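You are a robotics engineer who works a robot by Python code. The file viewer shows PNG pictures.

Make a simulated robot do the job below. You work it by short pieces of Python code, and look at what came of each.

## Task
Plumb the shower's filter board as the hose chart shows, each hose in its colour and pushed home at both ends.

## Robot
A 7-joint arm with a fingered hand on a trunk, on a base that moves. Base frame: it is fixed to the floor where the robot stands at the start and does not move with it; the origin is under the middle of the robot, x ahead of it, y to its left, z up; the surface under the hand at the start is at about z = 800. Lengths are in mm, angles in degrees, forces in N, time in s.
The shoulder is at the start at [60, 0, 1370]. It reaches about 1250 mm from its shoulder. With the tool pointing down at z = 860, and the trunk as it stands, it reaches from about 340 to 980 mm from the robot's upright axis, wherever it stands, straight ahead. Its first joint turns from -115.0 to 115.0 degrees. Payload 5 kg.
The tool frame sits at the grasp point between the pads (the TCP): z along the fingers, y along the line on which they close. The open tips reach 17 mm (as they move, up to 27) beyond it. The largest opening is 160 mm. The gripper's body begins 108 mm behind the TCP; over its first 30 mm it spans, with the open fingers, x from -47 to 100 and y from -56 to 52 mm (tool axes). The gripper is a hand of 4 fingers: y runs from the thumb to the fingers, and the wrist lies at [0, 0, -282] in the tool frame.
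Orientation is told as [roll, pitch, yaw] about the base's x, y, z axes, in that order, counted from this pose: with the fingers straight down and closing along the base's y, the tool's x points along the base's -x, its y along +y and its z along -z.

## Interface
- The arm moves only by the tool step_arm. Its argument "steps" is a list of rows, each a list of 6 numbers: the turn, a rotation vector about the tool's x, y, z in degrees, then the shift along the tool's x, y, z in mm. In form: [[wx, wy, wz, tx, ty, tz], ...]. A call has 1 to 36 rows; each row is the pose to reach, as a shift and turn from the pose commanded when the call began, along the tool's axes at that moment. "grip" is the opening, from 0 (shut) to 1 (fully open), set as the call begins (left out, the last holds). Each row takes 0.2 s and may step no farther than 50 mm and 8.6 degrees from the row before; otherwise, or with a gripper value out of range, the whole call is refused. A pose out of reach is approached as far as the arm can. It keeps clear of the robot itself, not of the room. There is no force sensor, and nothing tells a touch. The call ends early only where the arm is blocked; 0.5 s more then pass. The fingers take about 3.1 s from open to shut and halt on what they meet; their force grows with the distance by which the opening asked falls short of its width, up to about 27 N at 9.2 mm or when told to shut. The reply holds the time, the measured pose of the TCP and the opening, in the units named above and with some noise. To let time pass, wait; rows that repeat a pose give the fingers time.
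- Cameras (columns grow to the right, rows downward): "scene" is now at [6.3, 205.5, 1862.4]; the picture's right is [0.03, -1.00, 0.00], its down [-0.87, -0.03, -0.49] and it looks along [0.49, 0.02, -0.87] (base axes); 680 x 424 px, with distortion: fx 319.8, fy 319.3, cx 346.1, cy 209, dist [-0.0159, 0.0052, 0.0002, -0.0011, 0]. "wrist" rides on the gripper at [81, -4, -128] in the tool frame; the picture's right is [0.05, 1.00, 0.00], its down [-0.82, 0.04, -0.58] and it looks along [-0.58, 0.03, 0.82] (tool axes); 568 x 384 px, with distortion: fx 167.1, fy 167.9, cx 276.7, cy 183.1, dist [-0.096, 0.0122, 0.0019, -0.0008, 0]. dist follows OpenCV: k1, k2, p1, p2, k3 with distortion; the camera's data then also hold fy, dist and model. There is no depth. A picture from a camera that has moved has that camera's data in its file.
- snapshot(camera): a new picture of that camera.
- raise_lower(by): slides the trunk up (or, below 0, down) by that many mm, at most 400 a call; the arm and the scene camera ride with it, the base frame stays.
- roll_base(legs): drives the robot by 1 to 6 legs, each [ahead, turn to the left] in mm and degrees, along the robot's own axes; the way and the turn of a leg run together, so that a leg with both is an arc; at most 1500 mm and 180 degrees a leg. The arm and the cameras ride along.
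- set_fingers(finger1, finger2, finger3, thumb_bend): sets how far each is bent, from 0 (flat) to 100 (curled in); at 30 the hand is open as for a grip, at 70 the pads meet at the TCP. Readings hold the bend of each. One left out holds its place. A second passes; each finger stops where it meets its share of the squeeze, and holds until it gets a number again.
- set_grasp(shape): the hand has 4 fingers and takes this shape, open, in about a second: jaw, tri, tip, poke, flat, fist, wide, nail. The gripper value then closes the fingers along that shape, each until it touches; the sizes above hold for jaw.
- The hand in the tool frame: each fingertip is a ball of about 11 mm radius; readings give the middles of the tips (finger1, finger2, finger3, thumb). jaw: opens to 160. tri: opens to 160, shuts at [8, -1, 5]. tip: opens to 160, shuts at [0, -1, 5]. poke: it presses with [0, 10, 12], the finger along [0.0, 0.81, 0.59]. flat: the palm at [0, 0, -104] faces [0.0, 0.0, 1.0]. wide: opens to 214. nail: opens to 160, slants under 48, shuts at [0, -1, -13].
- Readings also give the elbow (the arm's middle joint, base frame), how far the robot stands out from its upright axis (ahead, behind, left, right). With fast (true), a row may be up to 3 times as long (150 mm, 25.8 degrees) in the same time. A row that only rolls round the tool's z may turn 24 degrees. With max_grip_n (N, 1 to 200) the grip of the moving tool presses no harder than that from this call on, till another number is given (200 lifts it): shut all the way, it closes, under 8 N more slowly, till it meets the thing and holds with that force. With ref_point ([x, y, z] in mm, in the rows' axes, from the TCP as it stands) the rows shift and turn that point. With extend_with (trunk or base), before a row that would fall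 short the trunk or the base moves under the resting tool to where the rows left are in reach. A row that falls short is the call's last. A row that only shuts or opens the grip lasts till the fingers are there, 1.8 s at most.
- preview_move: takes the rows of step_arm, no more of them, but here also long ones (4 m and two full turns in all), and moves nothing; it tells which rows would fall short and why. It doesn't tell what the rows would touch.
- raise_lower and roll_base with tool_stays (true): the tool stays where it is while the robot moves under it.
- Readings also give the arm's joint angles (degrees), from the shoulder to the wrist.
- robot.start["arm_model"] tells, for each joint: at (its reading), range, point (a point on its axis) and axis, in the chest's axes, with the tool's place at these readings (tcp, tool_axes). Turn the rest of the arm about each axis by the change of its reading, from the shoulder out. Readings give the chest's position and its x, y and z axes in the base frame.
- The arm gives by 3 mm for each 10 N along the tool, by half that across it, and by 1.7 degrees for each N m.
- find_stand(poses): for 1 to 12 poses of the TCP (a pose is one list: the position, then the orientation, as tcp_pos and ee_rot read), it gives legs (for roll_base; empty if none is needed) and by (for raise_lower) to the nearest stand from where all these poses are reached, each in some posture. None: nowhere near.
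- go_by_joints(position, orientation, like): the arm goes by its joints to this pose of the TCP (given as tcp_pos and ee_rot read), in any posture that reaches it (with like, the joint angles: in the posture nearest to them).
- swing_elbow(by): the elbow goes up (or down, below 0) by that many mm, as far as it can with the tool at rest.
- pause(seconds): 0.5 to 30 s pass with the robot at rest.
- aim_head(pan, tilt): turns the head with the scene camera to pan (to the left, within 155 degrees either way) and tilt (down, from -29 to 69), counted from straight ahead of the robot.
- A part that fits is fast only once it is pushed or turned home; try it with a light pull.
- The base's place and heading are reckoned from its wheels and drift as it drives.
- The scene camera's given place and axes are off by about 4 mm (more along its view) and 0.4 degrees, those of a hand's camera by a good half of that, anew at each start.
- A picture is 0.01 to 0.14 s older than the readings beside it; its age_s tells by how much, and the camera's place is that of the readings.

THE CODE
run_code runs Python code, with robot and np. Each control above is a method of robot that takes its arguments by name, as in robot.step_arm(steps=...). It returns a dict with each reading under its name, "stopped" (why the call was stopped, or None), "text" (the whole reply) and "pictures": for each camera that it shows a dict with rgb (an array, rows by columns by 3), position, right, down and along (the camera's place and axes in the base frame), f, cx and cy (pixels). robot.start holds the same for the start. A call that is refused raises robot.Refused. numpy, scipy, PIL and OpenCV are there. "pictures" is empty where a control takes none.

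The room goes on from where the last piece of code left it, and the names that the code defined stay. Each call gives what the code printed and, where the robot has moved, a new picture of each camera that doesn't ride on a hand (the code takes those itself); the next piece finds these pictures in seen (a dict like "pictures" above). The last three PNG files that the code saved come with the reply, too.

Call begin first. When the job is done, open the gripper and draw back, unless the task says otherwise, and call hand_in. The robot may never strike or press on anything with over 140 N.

Request:
begin()

```text
The code runs in /workdir/runs/start0.
clock: 0.0
tcp_pos: [537.5, -51.9, 1426.8]
ee_rot: [0.0, 0.0, 0.0]
opening: 160.1
shape: jaw
bend: [30.0, 30.0, 30.0, 30.0]
fingertips: [[29.9, 90.1, 6.8], [-0.3, 90.0, 7.2], [-30.2, 90.2, 6.8], [0.4, -91.5, 3.8]]
joint angles: [18.3, 0.3, 12.3, 115.3, -0.1, 64.4, -96.0]
elbow: [104.3, -5.5, 1868.1]
trunk travel left (down, up): [-725.0, 265.0]
robot x, y, heading: [1.7, 1.5, -0.2]
stands out: [590.0, 310.0, 350.0, 350.0]
chest position: [1.4, 0.8, 1370.4]
chest axes: [[1.0, 0.0, 0.0], [0.0, 1.0, -0.0001], [0.0, 0.0001, 1.0]]
head pan, tilt: [1.9, 60.8]
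at 0 s; pictures: scene
```

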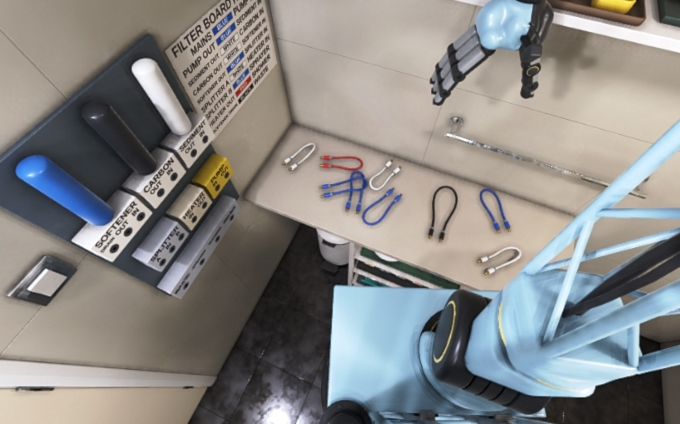

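```python
import json, os
from PIL import Image
s=robot.start
for k,v in s.items():
    if k=='pictures':
        for c,p in v.items():
            print(c,{kk:(vv if kk!='rgb' else vv.shape) for kk,vv in p.items()})
    else: print(k,':',v)
print(os.getcwd(), os.listdir('.'))
print([m for m in dir(robot) if not m.startswith('_')])
r=robot.snapshot(camera='wrist')
print(r.keys())
p=r['pictures']['wrist']
print({kk:(vv if kk!='rgb' else vv.shape) for kk,vv in p.items()})
Image.fromarray(p['rgb']).resize((1136,768),Image.LANCZOS).save('w.png')
Image.fromarray(s['pictures']['scene']['rgb']).resize((1700,1060),Image.LANCZOS).save('s.png')
```

```text
stopped : None
text : clock: 0.0
tcp_pos: [537.5, -51.9, 1426.8]
ee_rot: [0.0, 0.0, 0.0]
opening: 160.1
shape: jaw
bend: [30.0, 30.0, 30.0, 30.0]
fingertips: [[29.9, 90.1, 6.8], [-0.3, 90.0, 7.2], [-30.2, 90.2, 6.8], [0.4, -91.5, 3.8]]
joint angles: [18.3, 0.3, 12.3, 115.3, -0.1, 64.4, -96.0]
elbow: [104.3, -5.5, 1868.1]
trunk travel left (down, up): [-725.0, 265.0]
robot x, y, heading: [1.7, 1.5, -0.2]
stands out: [590.0, 310.0, 350.0, 350.0]
chest position: [1.4, 0.8, 1370.4]
chest axes: [[1.0, 0.0, 0.0], [0.0, 1.0, -0.0001], [0.0, 0.0001, 1.0]]
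head pan, tilt: [1.9, 60.8]
clock : 0.0
tcp_pos : [537.5, -51.9, 1426.8]
ee_rot : [0.0, 0.0, 0.0]
opening : 160.1
shape : jaw
bend : [30.0, 30.0, 30.0, 30.0]
fingertips : [[29.9, 90.1, 6.8], [-0.3, 90.0, 7.2], [-30.2, 90.2, 6.8], [0.4, -91.5, 3.8]]
joint angles : [18.3, 0.3, 12.3, 115.3, -0.1, 64.4, -96.0]
elbow : [104.3, -5.5, 1868.1]
trunk travel left (down, up) : [-725.0, 265.0]
robot x, y, heading : [1.7, 1.5, -0.2]
stands out : [590.0, 310.0, 350.0, 350.0]
chest position : [1.4, 0.8, 1370.4]
chest axes : [[1.0, 0.0, 0.0], [0.0, 1.0, -0.0001], [0.0, 0.0001, 1.0]]
head pan, tilt : [1.9, 60.8]
scene {'position': array([   6.3,  205.5, 1862.4]), 'right': array([ 3.340e-02, -9.994e-01,  1.000e-04]), 'down': array([-0.8725, -0.0292, -0.4877]), 'along': array([ 0.4875,  0.0163, -0.873 ]), 'f': 319.8, 'cx': 346.1, 'cy': 209.0, 'fy': 319.3, 'dist': array([-0.0159,  0.0052,  0.0002, -0.0011,  0.    ]), 'model': 'radial', 'age_s': 0.028, 'rgb': (424, 680, 3)}
wrist {'position': array([ 455.4,  -56.2, 1554.9]), 'right': array([-5.210e-02,  9.987e-01,  9.000e-04]), 'down': array([0.8156, 0.0421, 0.577 ]), 'along': array([ 0.5762,  0.0308, -0.8167]), 'f': 167.1, 'cx': 276.7, 'cy': 183.1, 'fy': 167.9, 'dist': array([-0.096 ,  0.0122,  0.0019, -0.0008,  0.    ]), 'model': 'radial', 'age_s': 0.025, 'rgb': (384, 568, 3)}
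arm_model : {'at': [18.34, 0.34, 12.27, 115.3, -0.08, 64.37, -96.04], 'range': [[-112.0, 112.0], [-18.0, 155.0], [-147.0, 147.0], [2.0, 147.0], [-164.0, 164.0], [-115.0, 115.0], [-172.0, 172.0]], 'point': [[60.0, -0.1, -99.9], [59.9, -0.1, 0.1], [60.8, -0.4, 149.8], [105.7, -5.6, 499.0], [256.5, -21.6, 474.2], [537.4, -51.3, 338.7], [537.5, -51.3, 268.7]], 'axis': [[0.0, 0.0001, -1.0], [0.3146, 0.9492, 0.0001], [0.0056, -0.0019, 1.0], [0.1057, 0.9944, 0.0013], [0.8966, -0.0947, -0.4325], [0.105, 0.9945, 0.0], [0.0001, 0.0, -1.0]], 'slides': [False, False, False, False, False, False, False], 'tcp': [537.5, -51.3, 56.9], 'tool_axes': [[-1.0, -0.0003, -0.0001], [-0.0003, 1.0, 0.0], [0.0001, 0.0, -1.0]]}
/workdir/runs/start0 ['now.json', '.link', '.new', '.mark', '.shown', 'printed.txt', 'pics']
['Refused', 'start']
dict_keys(['stopped', 'text', 'taken', 'pictures'])
{'position': array([ 455.4,  -56.2, 1554.9]), 'right': array([-5.210e-02,  9.987e-01,  9.000e-04]), 'down': array([0.8156, 0.0421, 0.577 ]), 'along': array([ 0.5762,  0.0308, -0.8167]), 'f': 167.1, 'cx': 276.7, 'cy': 183.1, 'fy': 167.9, 'dist': array([-0.096 ,  0.0122,  0.0019, -0.0008,  0.    ]), 'model': 'radial', 'age_s': 0.025, 'rgb': (384, 568, 3)}
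at 0 s; pictures: w.png, s.png
```

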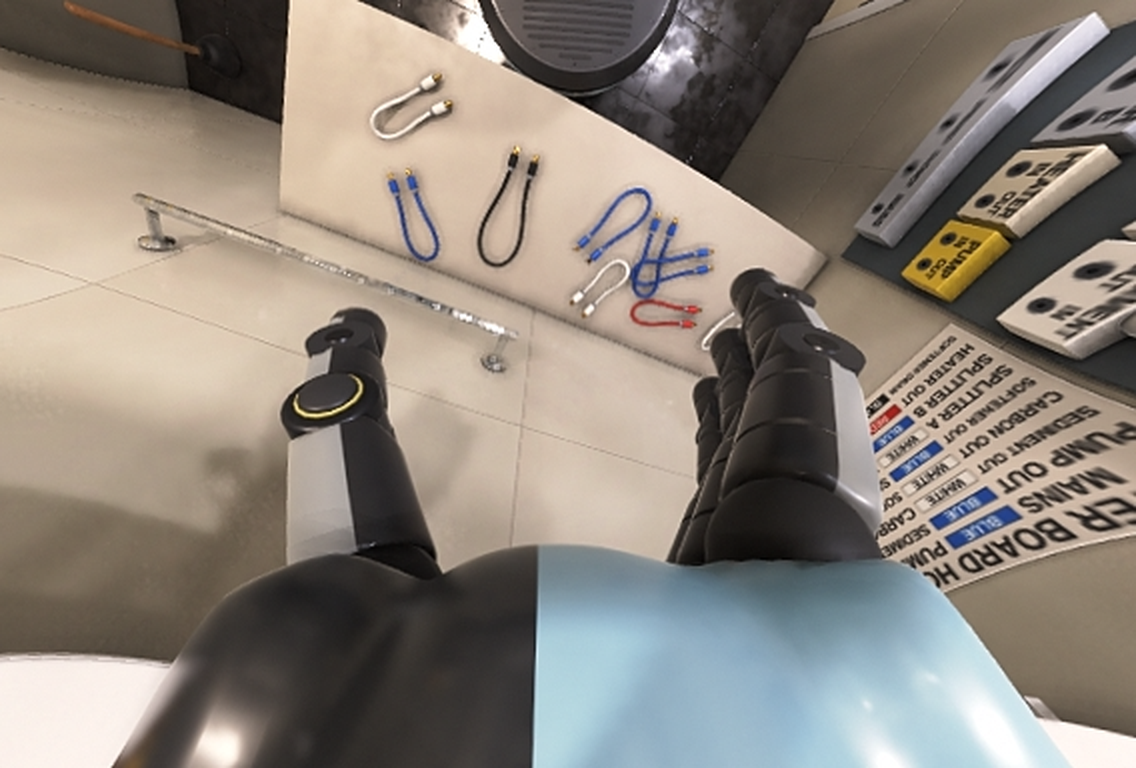

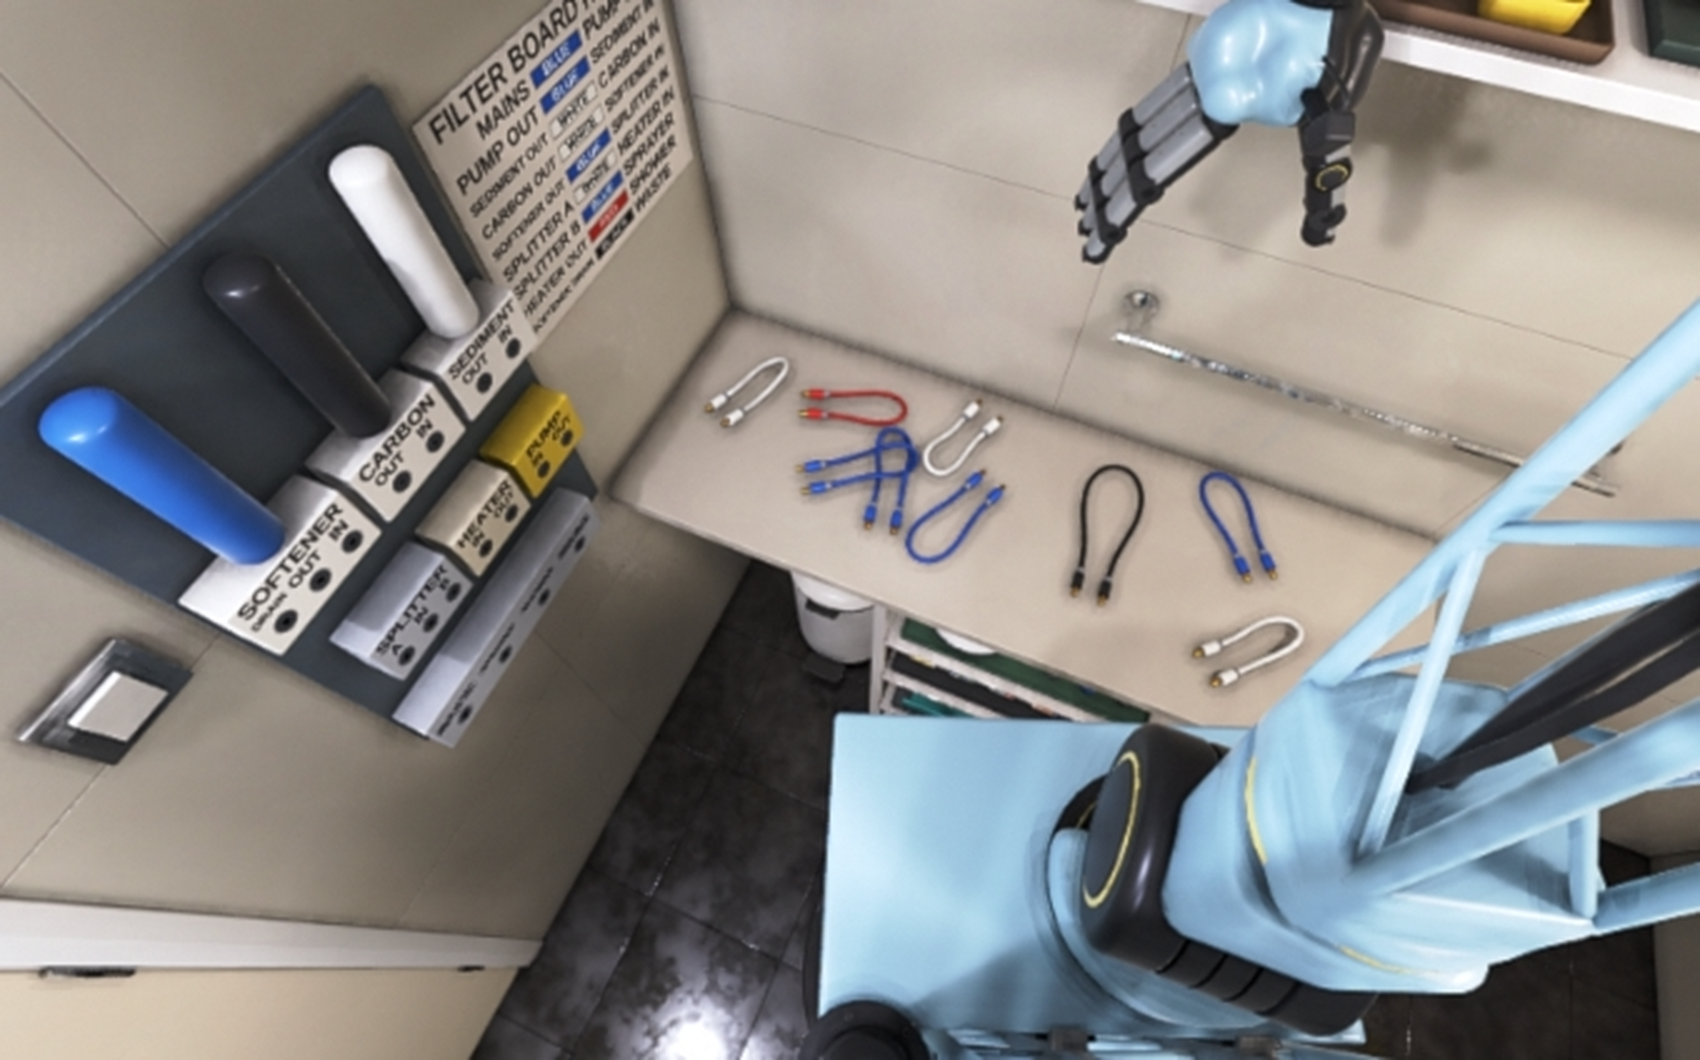

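```python
import time, cv2
from scipy.spatial.transform import Rotation as Rot
def snap(c):
    return robot.snapshot(camera=c)['pictures'][c]
def save(p,name,scale=2,box=None):
    im=Image.fromarray(p['rgb'] if isinstance(p,dict) else p)
    if box: im=im.crop(box)
    im.resize((int(im.width*scale),int(im.height*scale)),Image.LANCZOS).save(name)
r=robot.aim_head(pan=50,tilt=35)
print(r['text'])
p1=snap('scene'); save(p1,'a.png',2.5)
print({k:v for k,v in p1.items() if k!='rgb'})
r=robot.aim_head(pan=0,tilt=25)
p2=snap('scene'); save(p2,'b.png',2)
r=robot.aim_head(pan=120,tilt=45)
p3=snap('scene'); save(p3,'c.png',2)
```

```text
clock: 1.6
tcp_pos: [537.5, -51.9, 1426.7]
ee_rot: [0.0, 0.0, 0.0]
opening: 160.1
shape: jaw
bend: [30.0, 30.0, 30.0, 30.0]
fingertips: [[29.9, 90.1, 6.8], [-0.3, 90.0, 7.2], [-30.2, 90.2, 6.8], [0.4, -91.5, 3.8]]
joint angles: [18.3, 0.3, 12.3, 115.3, -0.1, 64.4, -96.0]
elbow: [105.2, -5.2, 1869.0]
trunk travel left (down, up): [-725.0, 265.0]
robot x, y, heading: [1.7, 1.5, -0.2]
stands out: [590.0, 310.0, 421.0, 350.0]
chest position: [1.3, 0.8, 1370.4]
chest axes: [[1.0, 0.0, 0.0], [0.0, 1.0, -0.0001], [0.0, 0.0001, 1.0]]
head pan, tilt: [50.0, 34.9]
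{'position': array([  -2.7,  271.5, 1898.1]), 'right': array([ 0.7659, -0.6429,  0.    ]), 'down': array([-0.3682, -0.4387, -0.8197]), 'along': array([ 0.527 ,  0.6279, -0.5727]), 'f': 319.8, 'cx': 346.1, 'cy': 209.0, 'fy': 319.3, 'dist': array([-0.0159,  0.0052,  0.0002, -0.0011,  0.    ]), 'model': 'radial', 'age_s': 0.022}
at 6 s; pictures: scene, a.png, b.png, c.png
```

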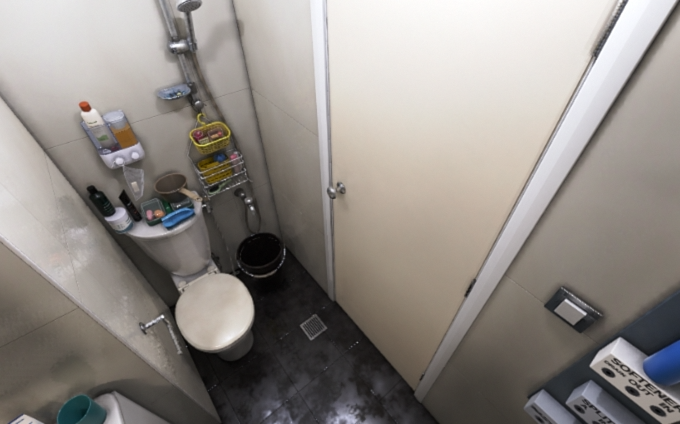

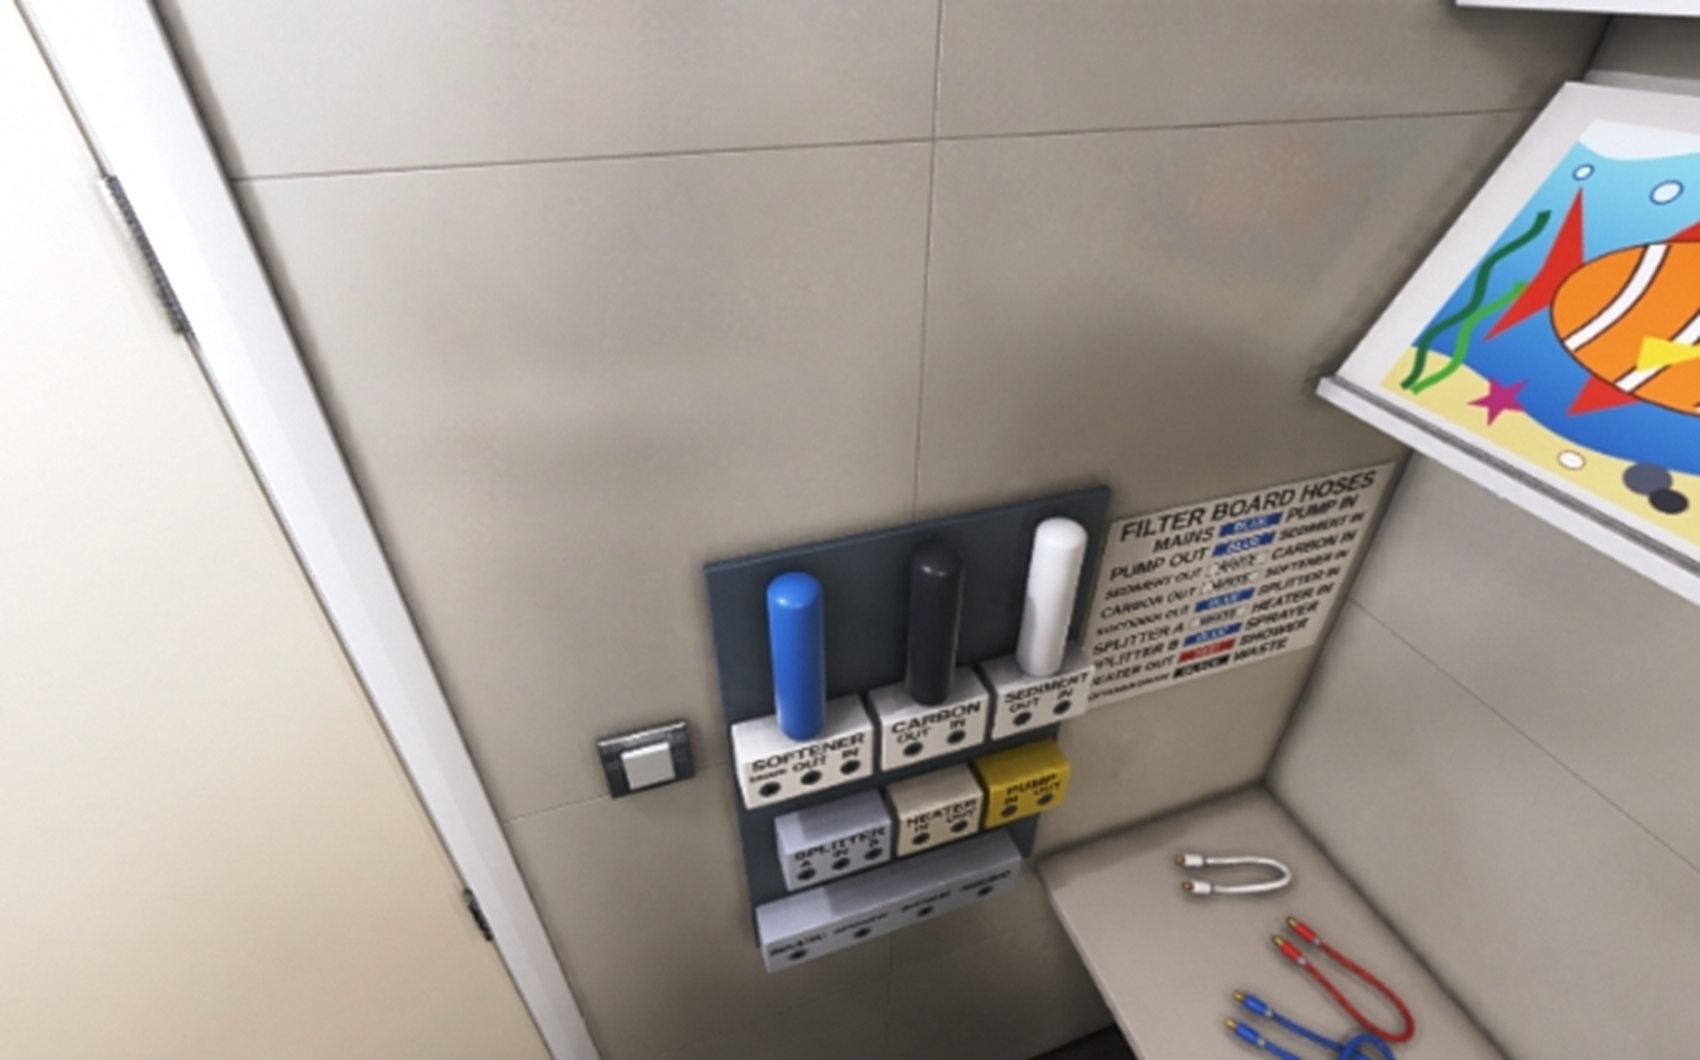

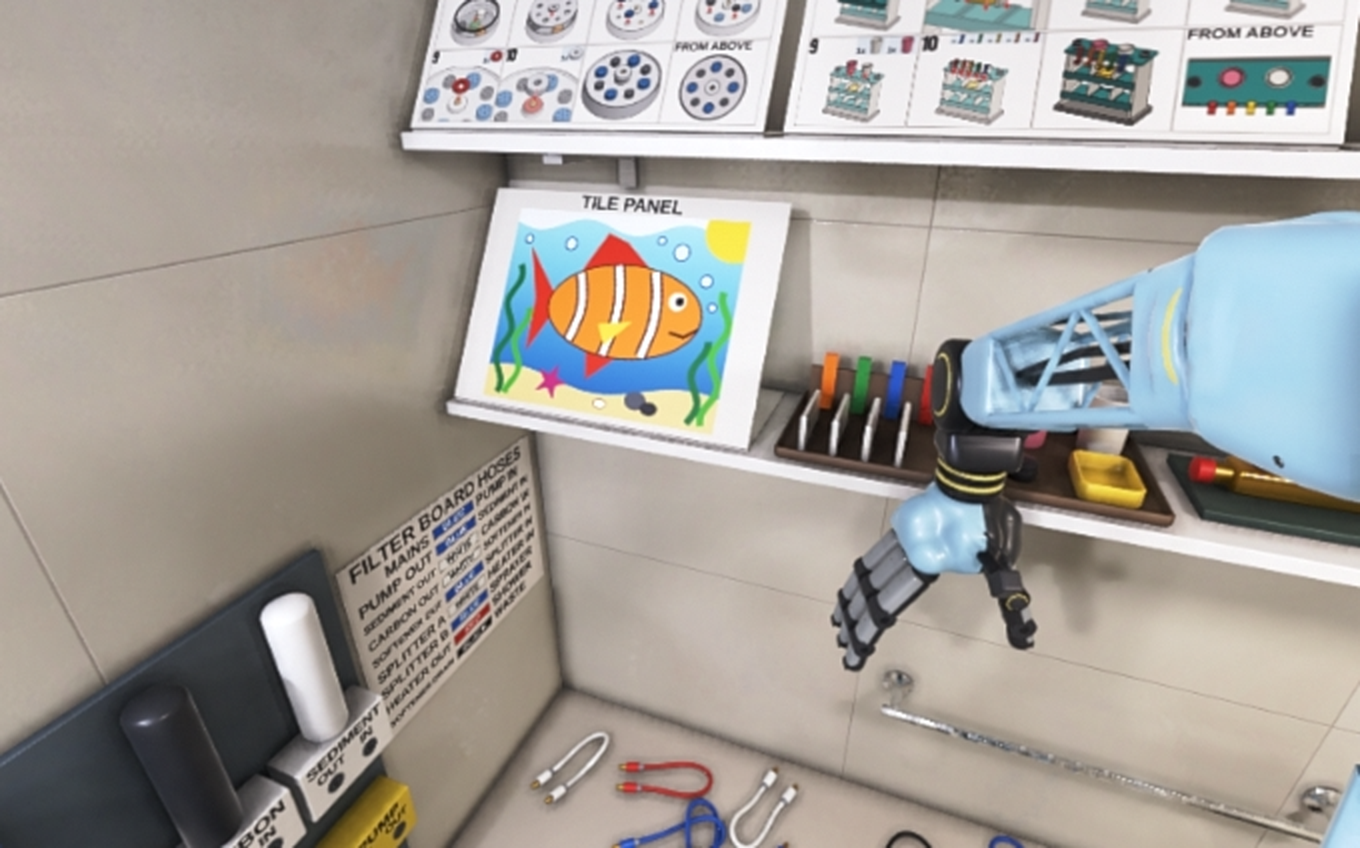

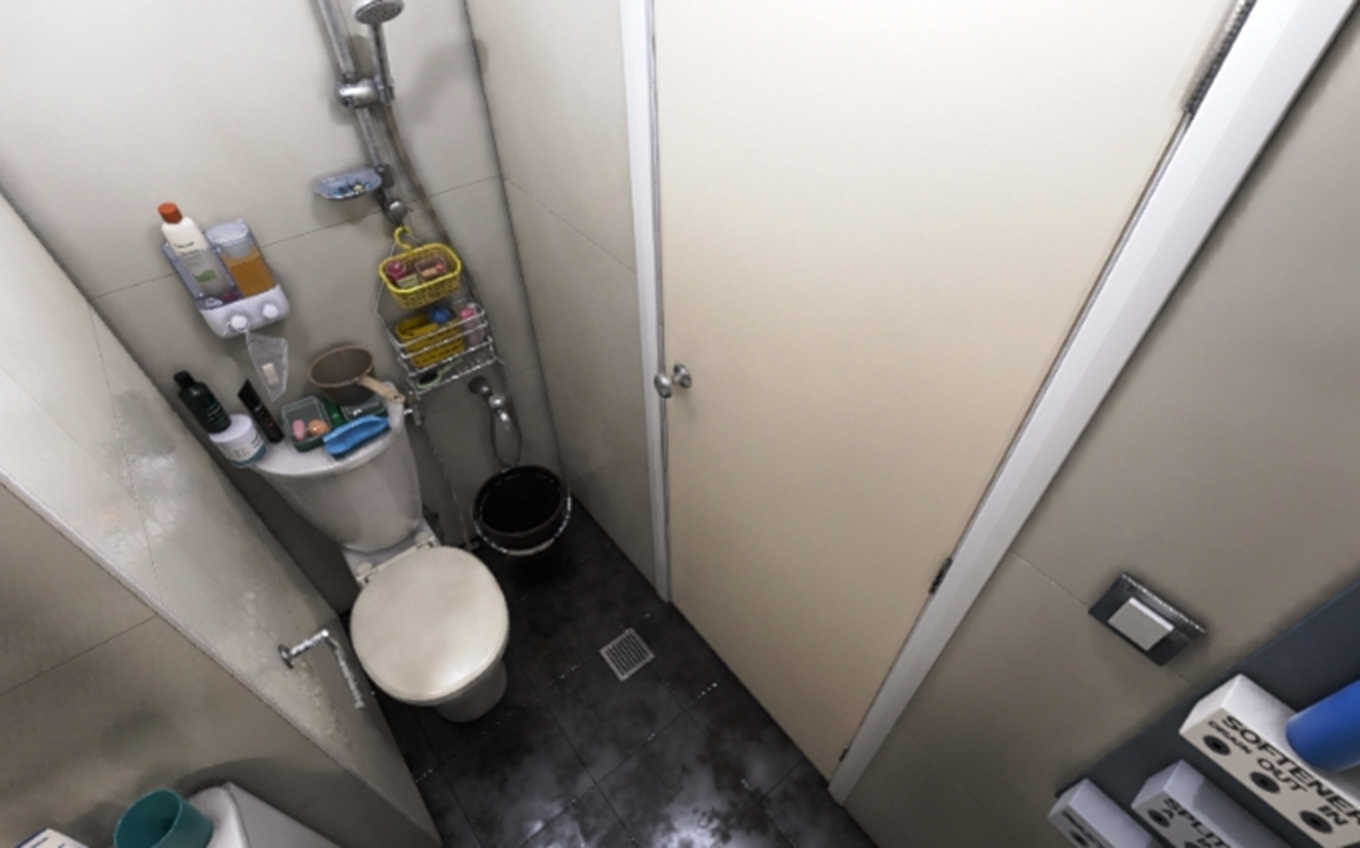

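```python
def K_of(p): return np.array([[p['f'],0,p['cx']],[0,p['fy'],p['cy']],[0,0,1.]])
def Rc(p):
    R=np.stack([p['right'],p['down'],p['along']],1).astype(float)
    u,_,vt=np.linalg.svd(R); return u@vt
def ray(p,uv):
    uv=np.asarray(uv,float).reshape(-1,1,2)
    n=cv2.undistortPointsIter(uv,K_of(p),np.array(p['dist'],float),None,None,(3,100,1e-10)).reshape(-1,2)
    d=np.c_[n,np.ones(len(n))]@Rc(p).T
    d/=np.linalg.norm(d,axis=1)[:,None]
    return d if len(d)>1 else d[0]
def proj(p,P):
    P=np.asarray(P,float).reshape(-1,3)
    c=(P-p['position'])@Rc(p)
    x=c[:,0]/c[:,2];y=c[:,1]/c[:,2];r2=x*x+y*y
    k1,k2,p1_,p2_,k3=p['dist']
    f=1+k1*r2+k2*r2**2+k3*r2**3
    xd=x*f+2*p1_*x*y+p2_*(r2+2*x*x); yd=y*f+p1_*(r2+2*y*y)+2*p2_*x*y
    o=np.c_[p['f']*xd+p['cx'],p['fy']*yd+p['cy']]
    return o if len(o)>1 else o[0]
def onplane(p,uv,P0,n):
    d=ray(p,uv); n=np.asarray(n,float)
    t=((np.asarray(P0,float)-p['position'])@n)/(d@n)
    return p['position']+d*(t[...,None] if np.ndim(t) else t)
def onz(p,uv,z): return onplane(p,uv,[0,0,z],[0,0,1])
def tri(obs):
    A=np.zeros((3,3));b=np.zeros(3)
    for p,uv in obs:
        d=ray(p,uv);M=np.eye(3)-np.outer(d,d);A+=M;b+=M@p['position']
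    X=np.linalg.solve(A,b)
    return X,[np.round(proj(p,X)-np.array(uv),1) for p,uv in obs]
np.set_printoptions(precision=2,suppress=True,linewidth=160)
s0=robot.start['pictures']['scene']; w0=robot.start['pictures']['wrist']
for nm,uv in dict(corner=(733,305),frontleft=(610,497),front2=(1160,715),back2=(1440,540)).items():
    print(nm,onz(s0,np.array(uv)/2.5,800))
for nm,uv in dict(fl=(826,260),fr=(290,-0),br=(281,212),f2=(365,0)).items():
    print(nm,onz(w0,np.array(uv)/2,800))
print('floor wall', onz(s0,np.array((750,562))/2.5,0), onz(s0,np.array((540,940))/2.5,0))
print('black',tri([(s0,np.array((1076,597))/2.5),(w0,np.array((535,158))/2)]))
print('softener in',tri([(s0,np.array((352,540))/2.5),(p1,np.array((850,767))/2.5)]))
print('sed in',tri([(s0,np.array((513,348))/2.5),(w0,np.array((1042,305))/2)]))
print('sed out',tri([(s0,np.array((484,383))/2.5),(w0,np.array((1096,270))/2)]))
print('mains',tri([(s0,np.array((579,543))/2.5),(w0,np.array((882,212))/2)]))
print('bar l',tri([(s0,np.array((1115,337))/2.5),(w0,np.array((517,335))/2)]))
print('bar r',tri([(s0,np.array((1615,492))/2.5),(w0,np.array((135,197))/2)]))
r=robot.aim_head(pan=-60,tilt=45)
p4=snap('scene'); save(p4,'a.png',2)
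r=robot.aim_head(pan=-140,tilt=50)
p5=snap('scene'); save(p5,'b.png',2)
r=robot.aim_head(pan=155,tilt=65)
p6=snap('scene'); save(p6,'c.png',2)
```

```text
corner [1040.08  477.8   800.  ]
frontleft [631.67 622.38 800.  ]
front2 [ 315.8  -181.33  800.  ]
back2 [ 598.42 -647.65  800.  ]
fl [639.89 614.58 800.  ]
fr [ 238.69 -520.83  800.  ]
br [ 598.48 -656.48  800.  ]
f2 [ 241.87 -387.39  800.  ]
floor wall [918.63 535.28   0.  ] [ 31.54 880.01   0.  ]
black (array([489.39, -88.69, 790.23]), [array([0.5, 0.3]), array([0.4, 0.3])])
softener in (array([ 339.98,  701.82, 1196.94]), [array([-0.3,  1. ]), array([ 0.8, -0.6])])
sed in (array([ 561.34,  593.71, 1218.45]), [array([0.4, 0.9]), array([0.5, 0.9])])
sed out (array([ 513.91,  611.61, 1219.02]), [array([0.3, 0.8]), array([0.6, 0.8])])
mains (array([507.53, 618.76, 884.54]), [array([-0.1, -0.2]), array([-0.1, -0.2])])
bar l (array([ 742.5 , -101.15, 1063.52]), [array([0.4, 0.4]), array([0.4, 0.4])])
bar r (array([ 517.23, -656.9 , 1078.7 ]), [array([ 1.8, -0.9]), array([ 1.9, -0.6])])
at 15 s; pictures: scene, a.png, b.png, c.png
```

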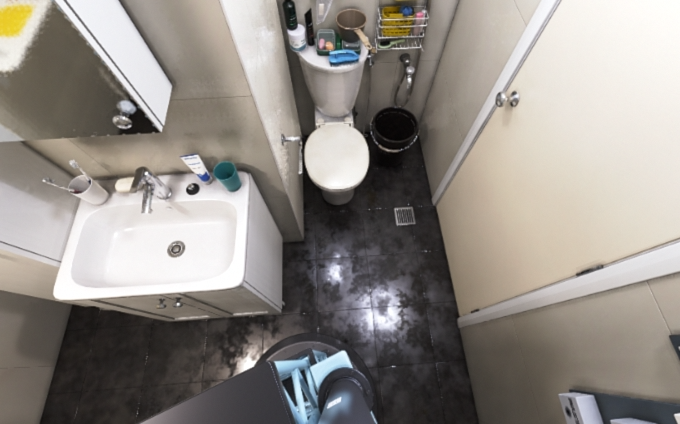

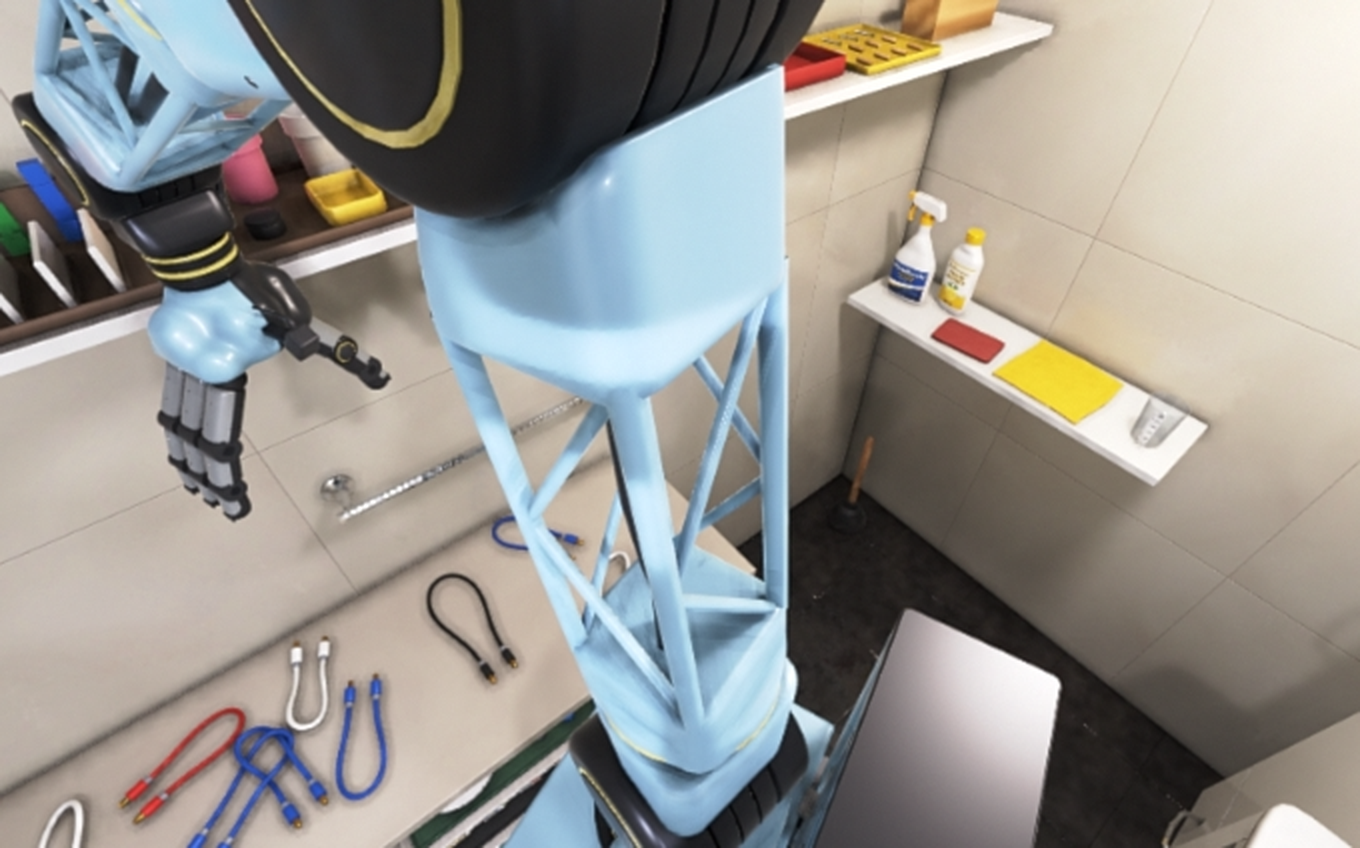

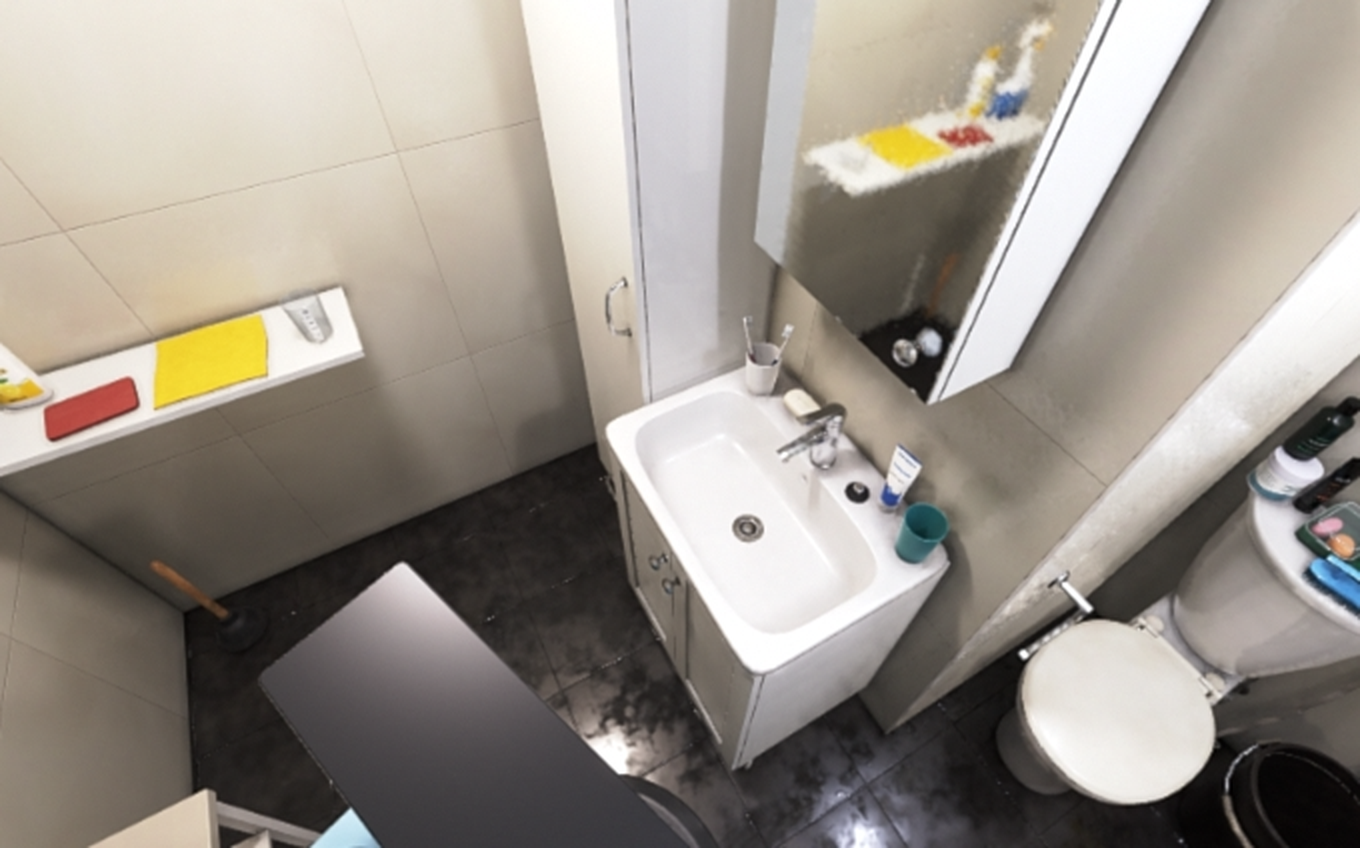

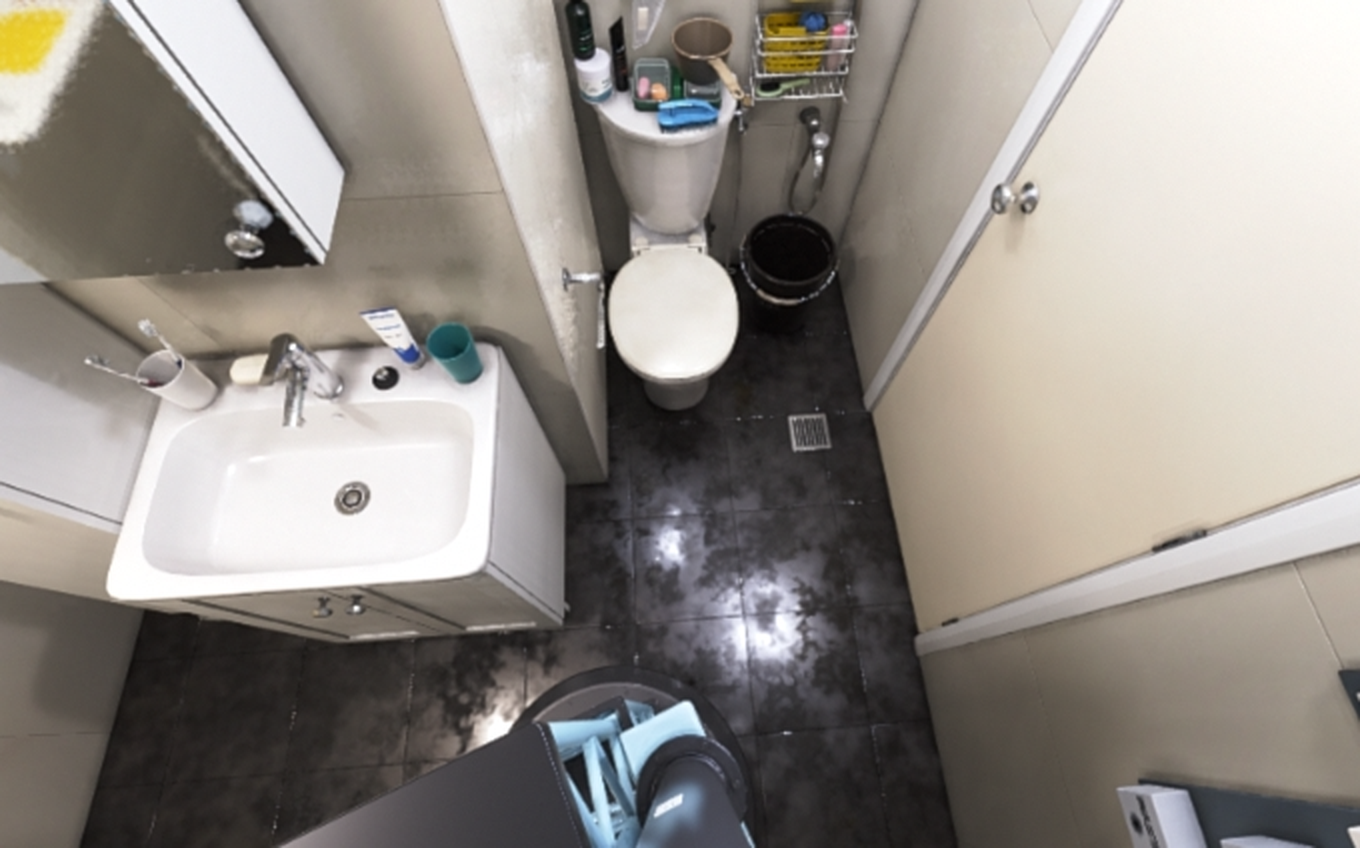

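```python
R0=np.diag([-1.,1,-1])
def rpy2R(r): return Rot.from_euler('xyz',r,degrees=True).as_matrix()@R0
def R2rpy(R): return Rot.from_matrix(R@R0.T).as_euler('xyz',degrees=True)
def rv(v): return Rot.from_rotvec(np.radians(np.asarray(v,float))).as_matrix()
def logR(R): return np.degrees(Rot.from_matrix(R).as_rotvec())
def unit(v): v=np.asarray(v,float); return v/np.linalg.norm(v)
ang=np.radians(-21.4)
U=np.array([np.cos(ang),np.sin(ang),0]);V=np.array([-np.sin(ang),np.cos(ang),0]);Z=np.array([0,0,1.])
RW=np.stack([U,V,Z],1)
def W(*a): return RW@np.array(a if len(a)==3 else a[0],float)
def toW(P): return np.asarray(P,float)@RW
class St: pass
S=St()
def upd(r):
    if 'tcp_pos' in r:
        S.r=r; S.p=np.array(r['tcp_pos'],float); S.R=rpy2R(r['ee_rot']); S.q=np.array(r['joint angles'],float)
        S.tips=np.array(r['fingertips'],float); S.open=r['opening']
    if r.get('stopped'): print('STOPPED:',r['stopped'])
    return r
upd(r)
AM=robot.start['arm_model']
def fk(q,chest=None,cax=None):
    if chest is None: chest=np.array(S.r['chest position']); cax=np.array(S.r['chest axes']).T
    R=np.eye(3);t=np.zeros(3);pts=[];axs=[]
    for i in range(7):
        a=unit(AM['axis'][i]);p=np.array(AM['point'][i])
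        pts.append(R@p+t);axs.append(R@a)
        Ri=rv(a*(q[i]-AM['at'][i]))
        t=R@(p-Ri@p)+t;R=R@Ri
    tcp=R@np.array(AM['tcp'])+t; Rt=R@np.array(AM['tool_axes']).T
    return chest+cax@tcp,cax@Rt,np.array(pts)@cax.T+chest,np.array(axs)@cax.T
print(fk(S.q)[:3])
r=upd(robot.aim_head(pan=-22,tilt=35))
ims=[]
for sh in ['tip','nail','tri']:
    r=upd(robot.set_grasp(shape=sh)); print(sh,r['bend'],r['fingertips'],r['opening'])
    a=snap('scene');b=snap('wrist')
    r=upd(robot.step_arm(steps=[[0]*6]*2,grip=0.1)); r=upd(robot.pause(seconds=2)); print(sh,r['bend'],r['fingertips'],r['opening'])
    c=snap('scene');d=snap('wrist')
    print(r.keys(), r['pictures'].keys())
    im=np.vstack([np.hstack([a['rgb'][60:360,200:500],b['rgb'][20:320,50:520]]),np.hstack([c['rgb'][60:360,200:500],d['rgb'][20:320,50:520]])])
    save(im,sh+'.png',1.6)
```

```text
(array([ 538.77,  -49.97, 1427.63]), array([[-1., -0.,  0.],
       [-0.,  1., -0.],
       [-0., -0., -1.]]), array([[  61.4 ,    0.69, 1270.5 ],
       [  61.3 ,    0.7 , 1370.5 ],
       [  62.1 ,    0.45, 1520.2 ],
       [ 106.78,   -4.59, 1869.43],
       [ 257.61,  -20.41, 1844.74],
       [ 538.64,  -49.81, 1709.43],
       [ 538.75,  -49.85, 1639.43]]))
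tip [5.0, 30.0, 5.0, 27.0] [[29.9, 120.5, -12.6], [-0.3, 90.0, 7.2], [-29.4, 121.3, -12.3], [0.3, -93.2, 3.9]] 160.1
tip [1.0, 66.0, 1.0, 66.0] [[30.7, 125.0, -15.2], [0.7, 17.8, 5.9], [-30.7, 125.7, -14.7], [0.3, -19.7, 3.3]] 16.3
dict_keys(['stopped', 'text', 'clock', 'tcp_pos', 'ee_rot', 'opening', 'shape', 'bend', 'fingertips', 'joint angles', 'elbow', 'trunk travel left (down, up)', 'robot x, y, heading', 'stands out', 'chest position', 'chest axes', 'head pan, tilt', 'pictures']) dict_keys([])
nail [1.0, 31.0, 1.0, 31.0] [[30.7, 125.0, -15.2], [0.4, 90.1, 6.2], [-30.7, 125.7, -14.7], [0.5, -88.1, 6.6]] 159.7
nail [3.0, 71.0, 8.0, 57.0] [[30.4, 122.0, -13.0], [-0.7, 18.2, -11.6], [-30.4, 116.1, -7.5], [-0.3, -21.1, -13.3]] 15.9
dict_keys(['stopped', 'text', 'clock', 'tcp_pos', 'ee_rot', 'opening', 'shape', 'bend', 'fingertips', 'joint angles', 'elbow', 'trunk travel left (down, up)', 'robot x, y, heading', 'stands out', 'chest position', 'chest axes', 'head pan, tilt', 'pictures']) dict_keys([])
tri [30.0, 30.0, 3.0, 32.0] [[30.3, 91.0, 6.9], [-0.6, 89.3, 6.6], [-29.8, 121.9, -11.8], [-0.9, -88.9, 4.3]] 159.9
tri [66.0, 66.0, 5.0, 66.0] [[29.5, 18.1, 7.3], [0.2, 17.9, 6.0], [-30.3, 118.5, -10.0], [0.8, -21.1, 3.9]] 15.4
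dict_keys(['stopped', 'text', 'clock', 'tcp_pos', 'ee_rot', 'opening', 'shape', 'bend', 'fingertips', 'joint angles', 'elbow', 'trunk travel left (down, up)', 'robot x, y, heading', 'stands out', 'chest position', 'chest axes', 'head pan, tilt', 'pictures']) dict_keys([])
at 38 s; pictures: scene, tip.png, nail.png, tri.png
```

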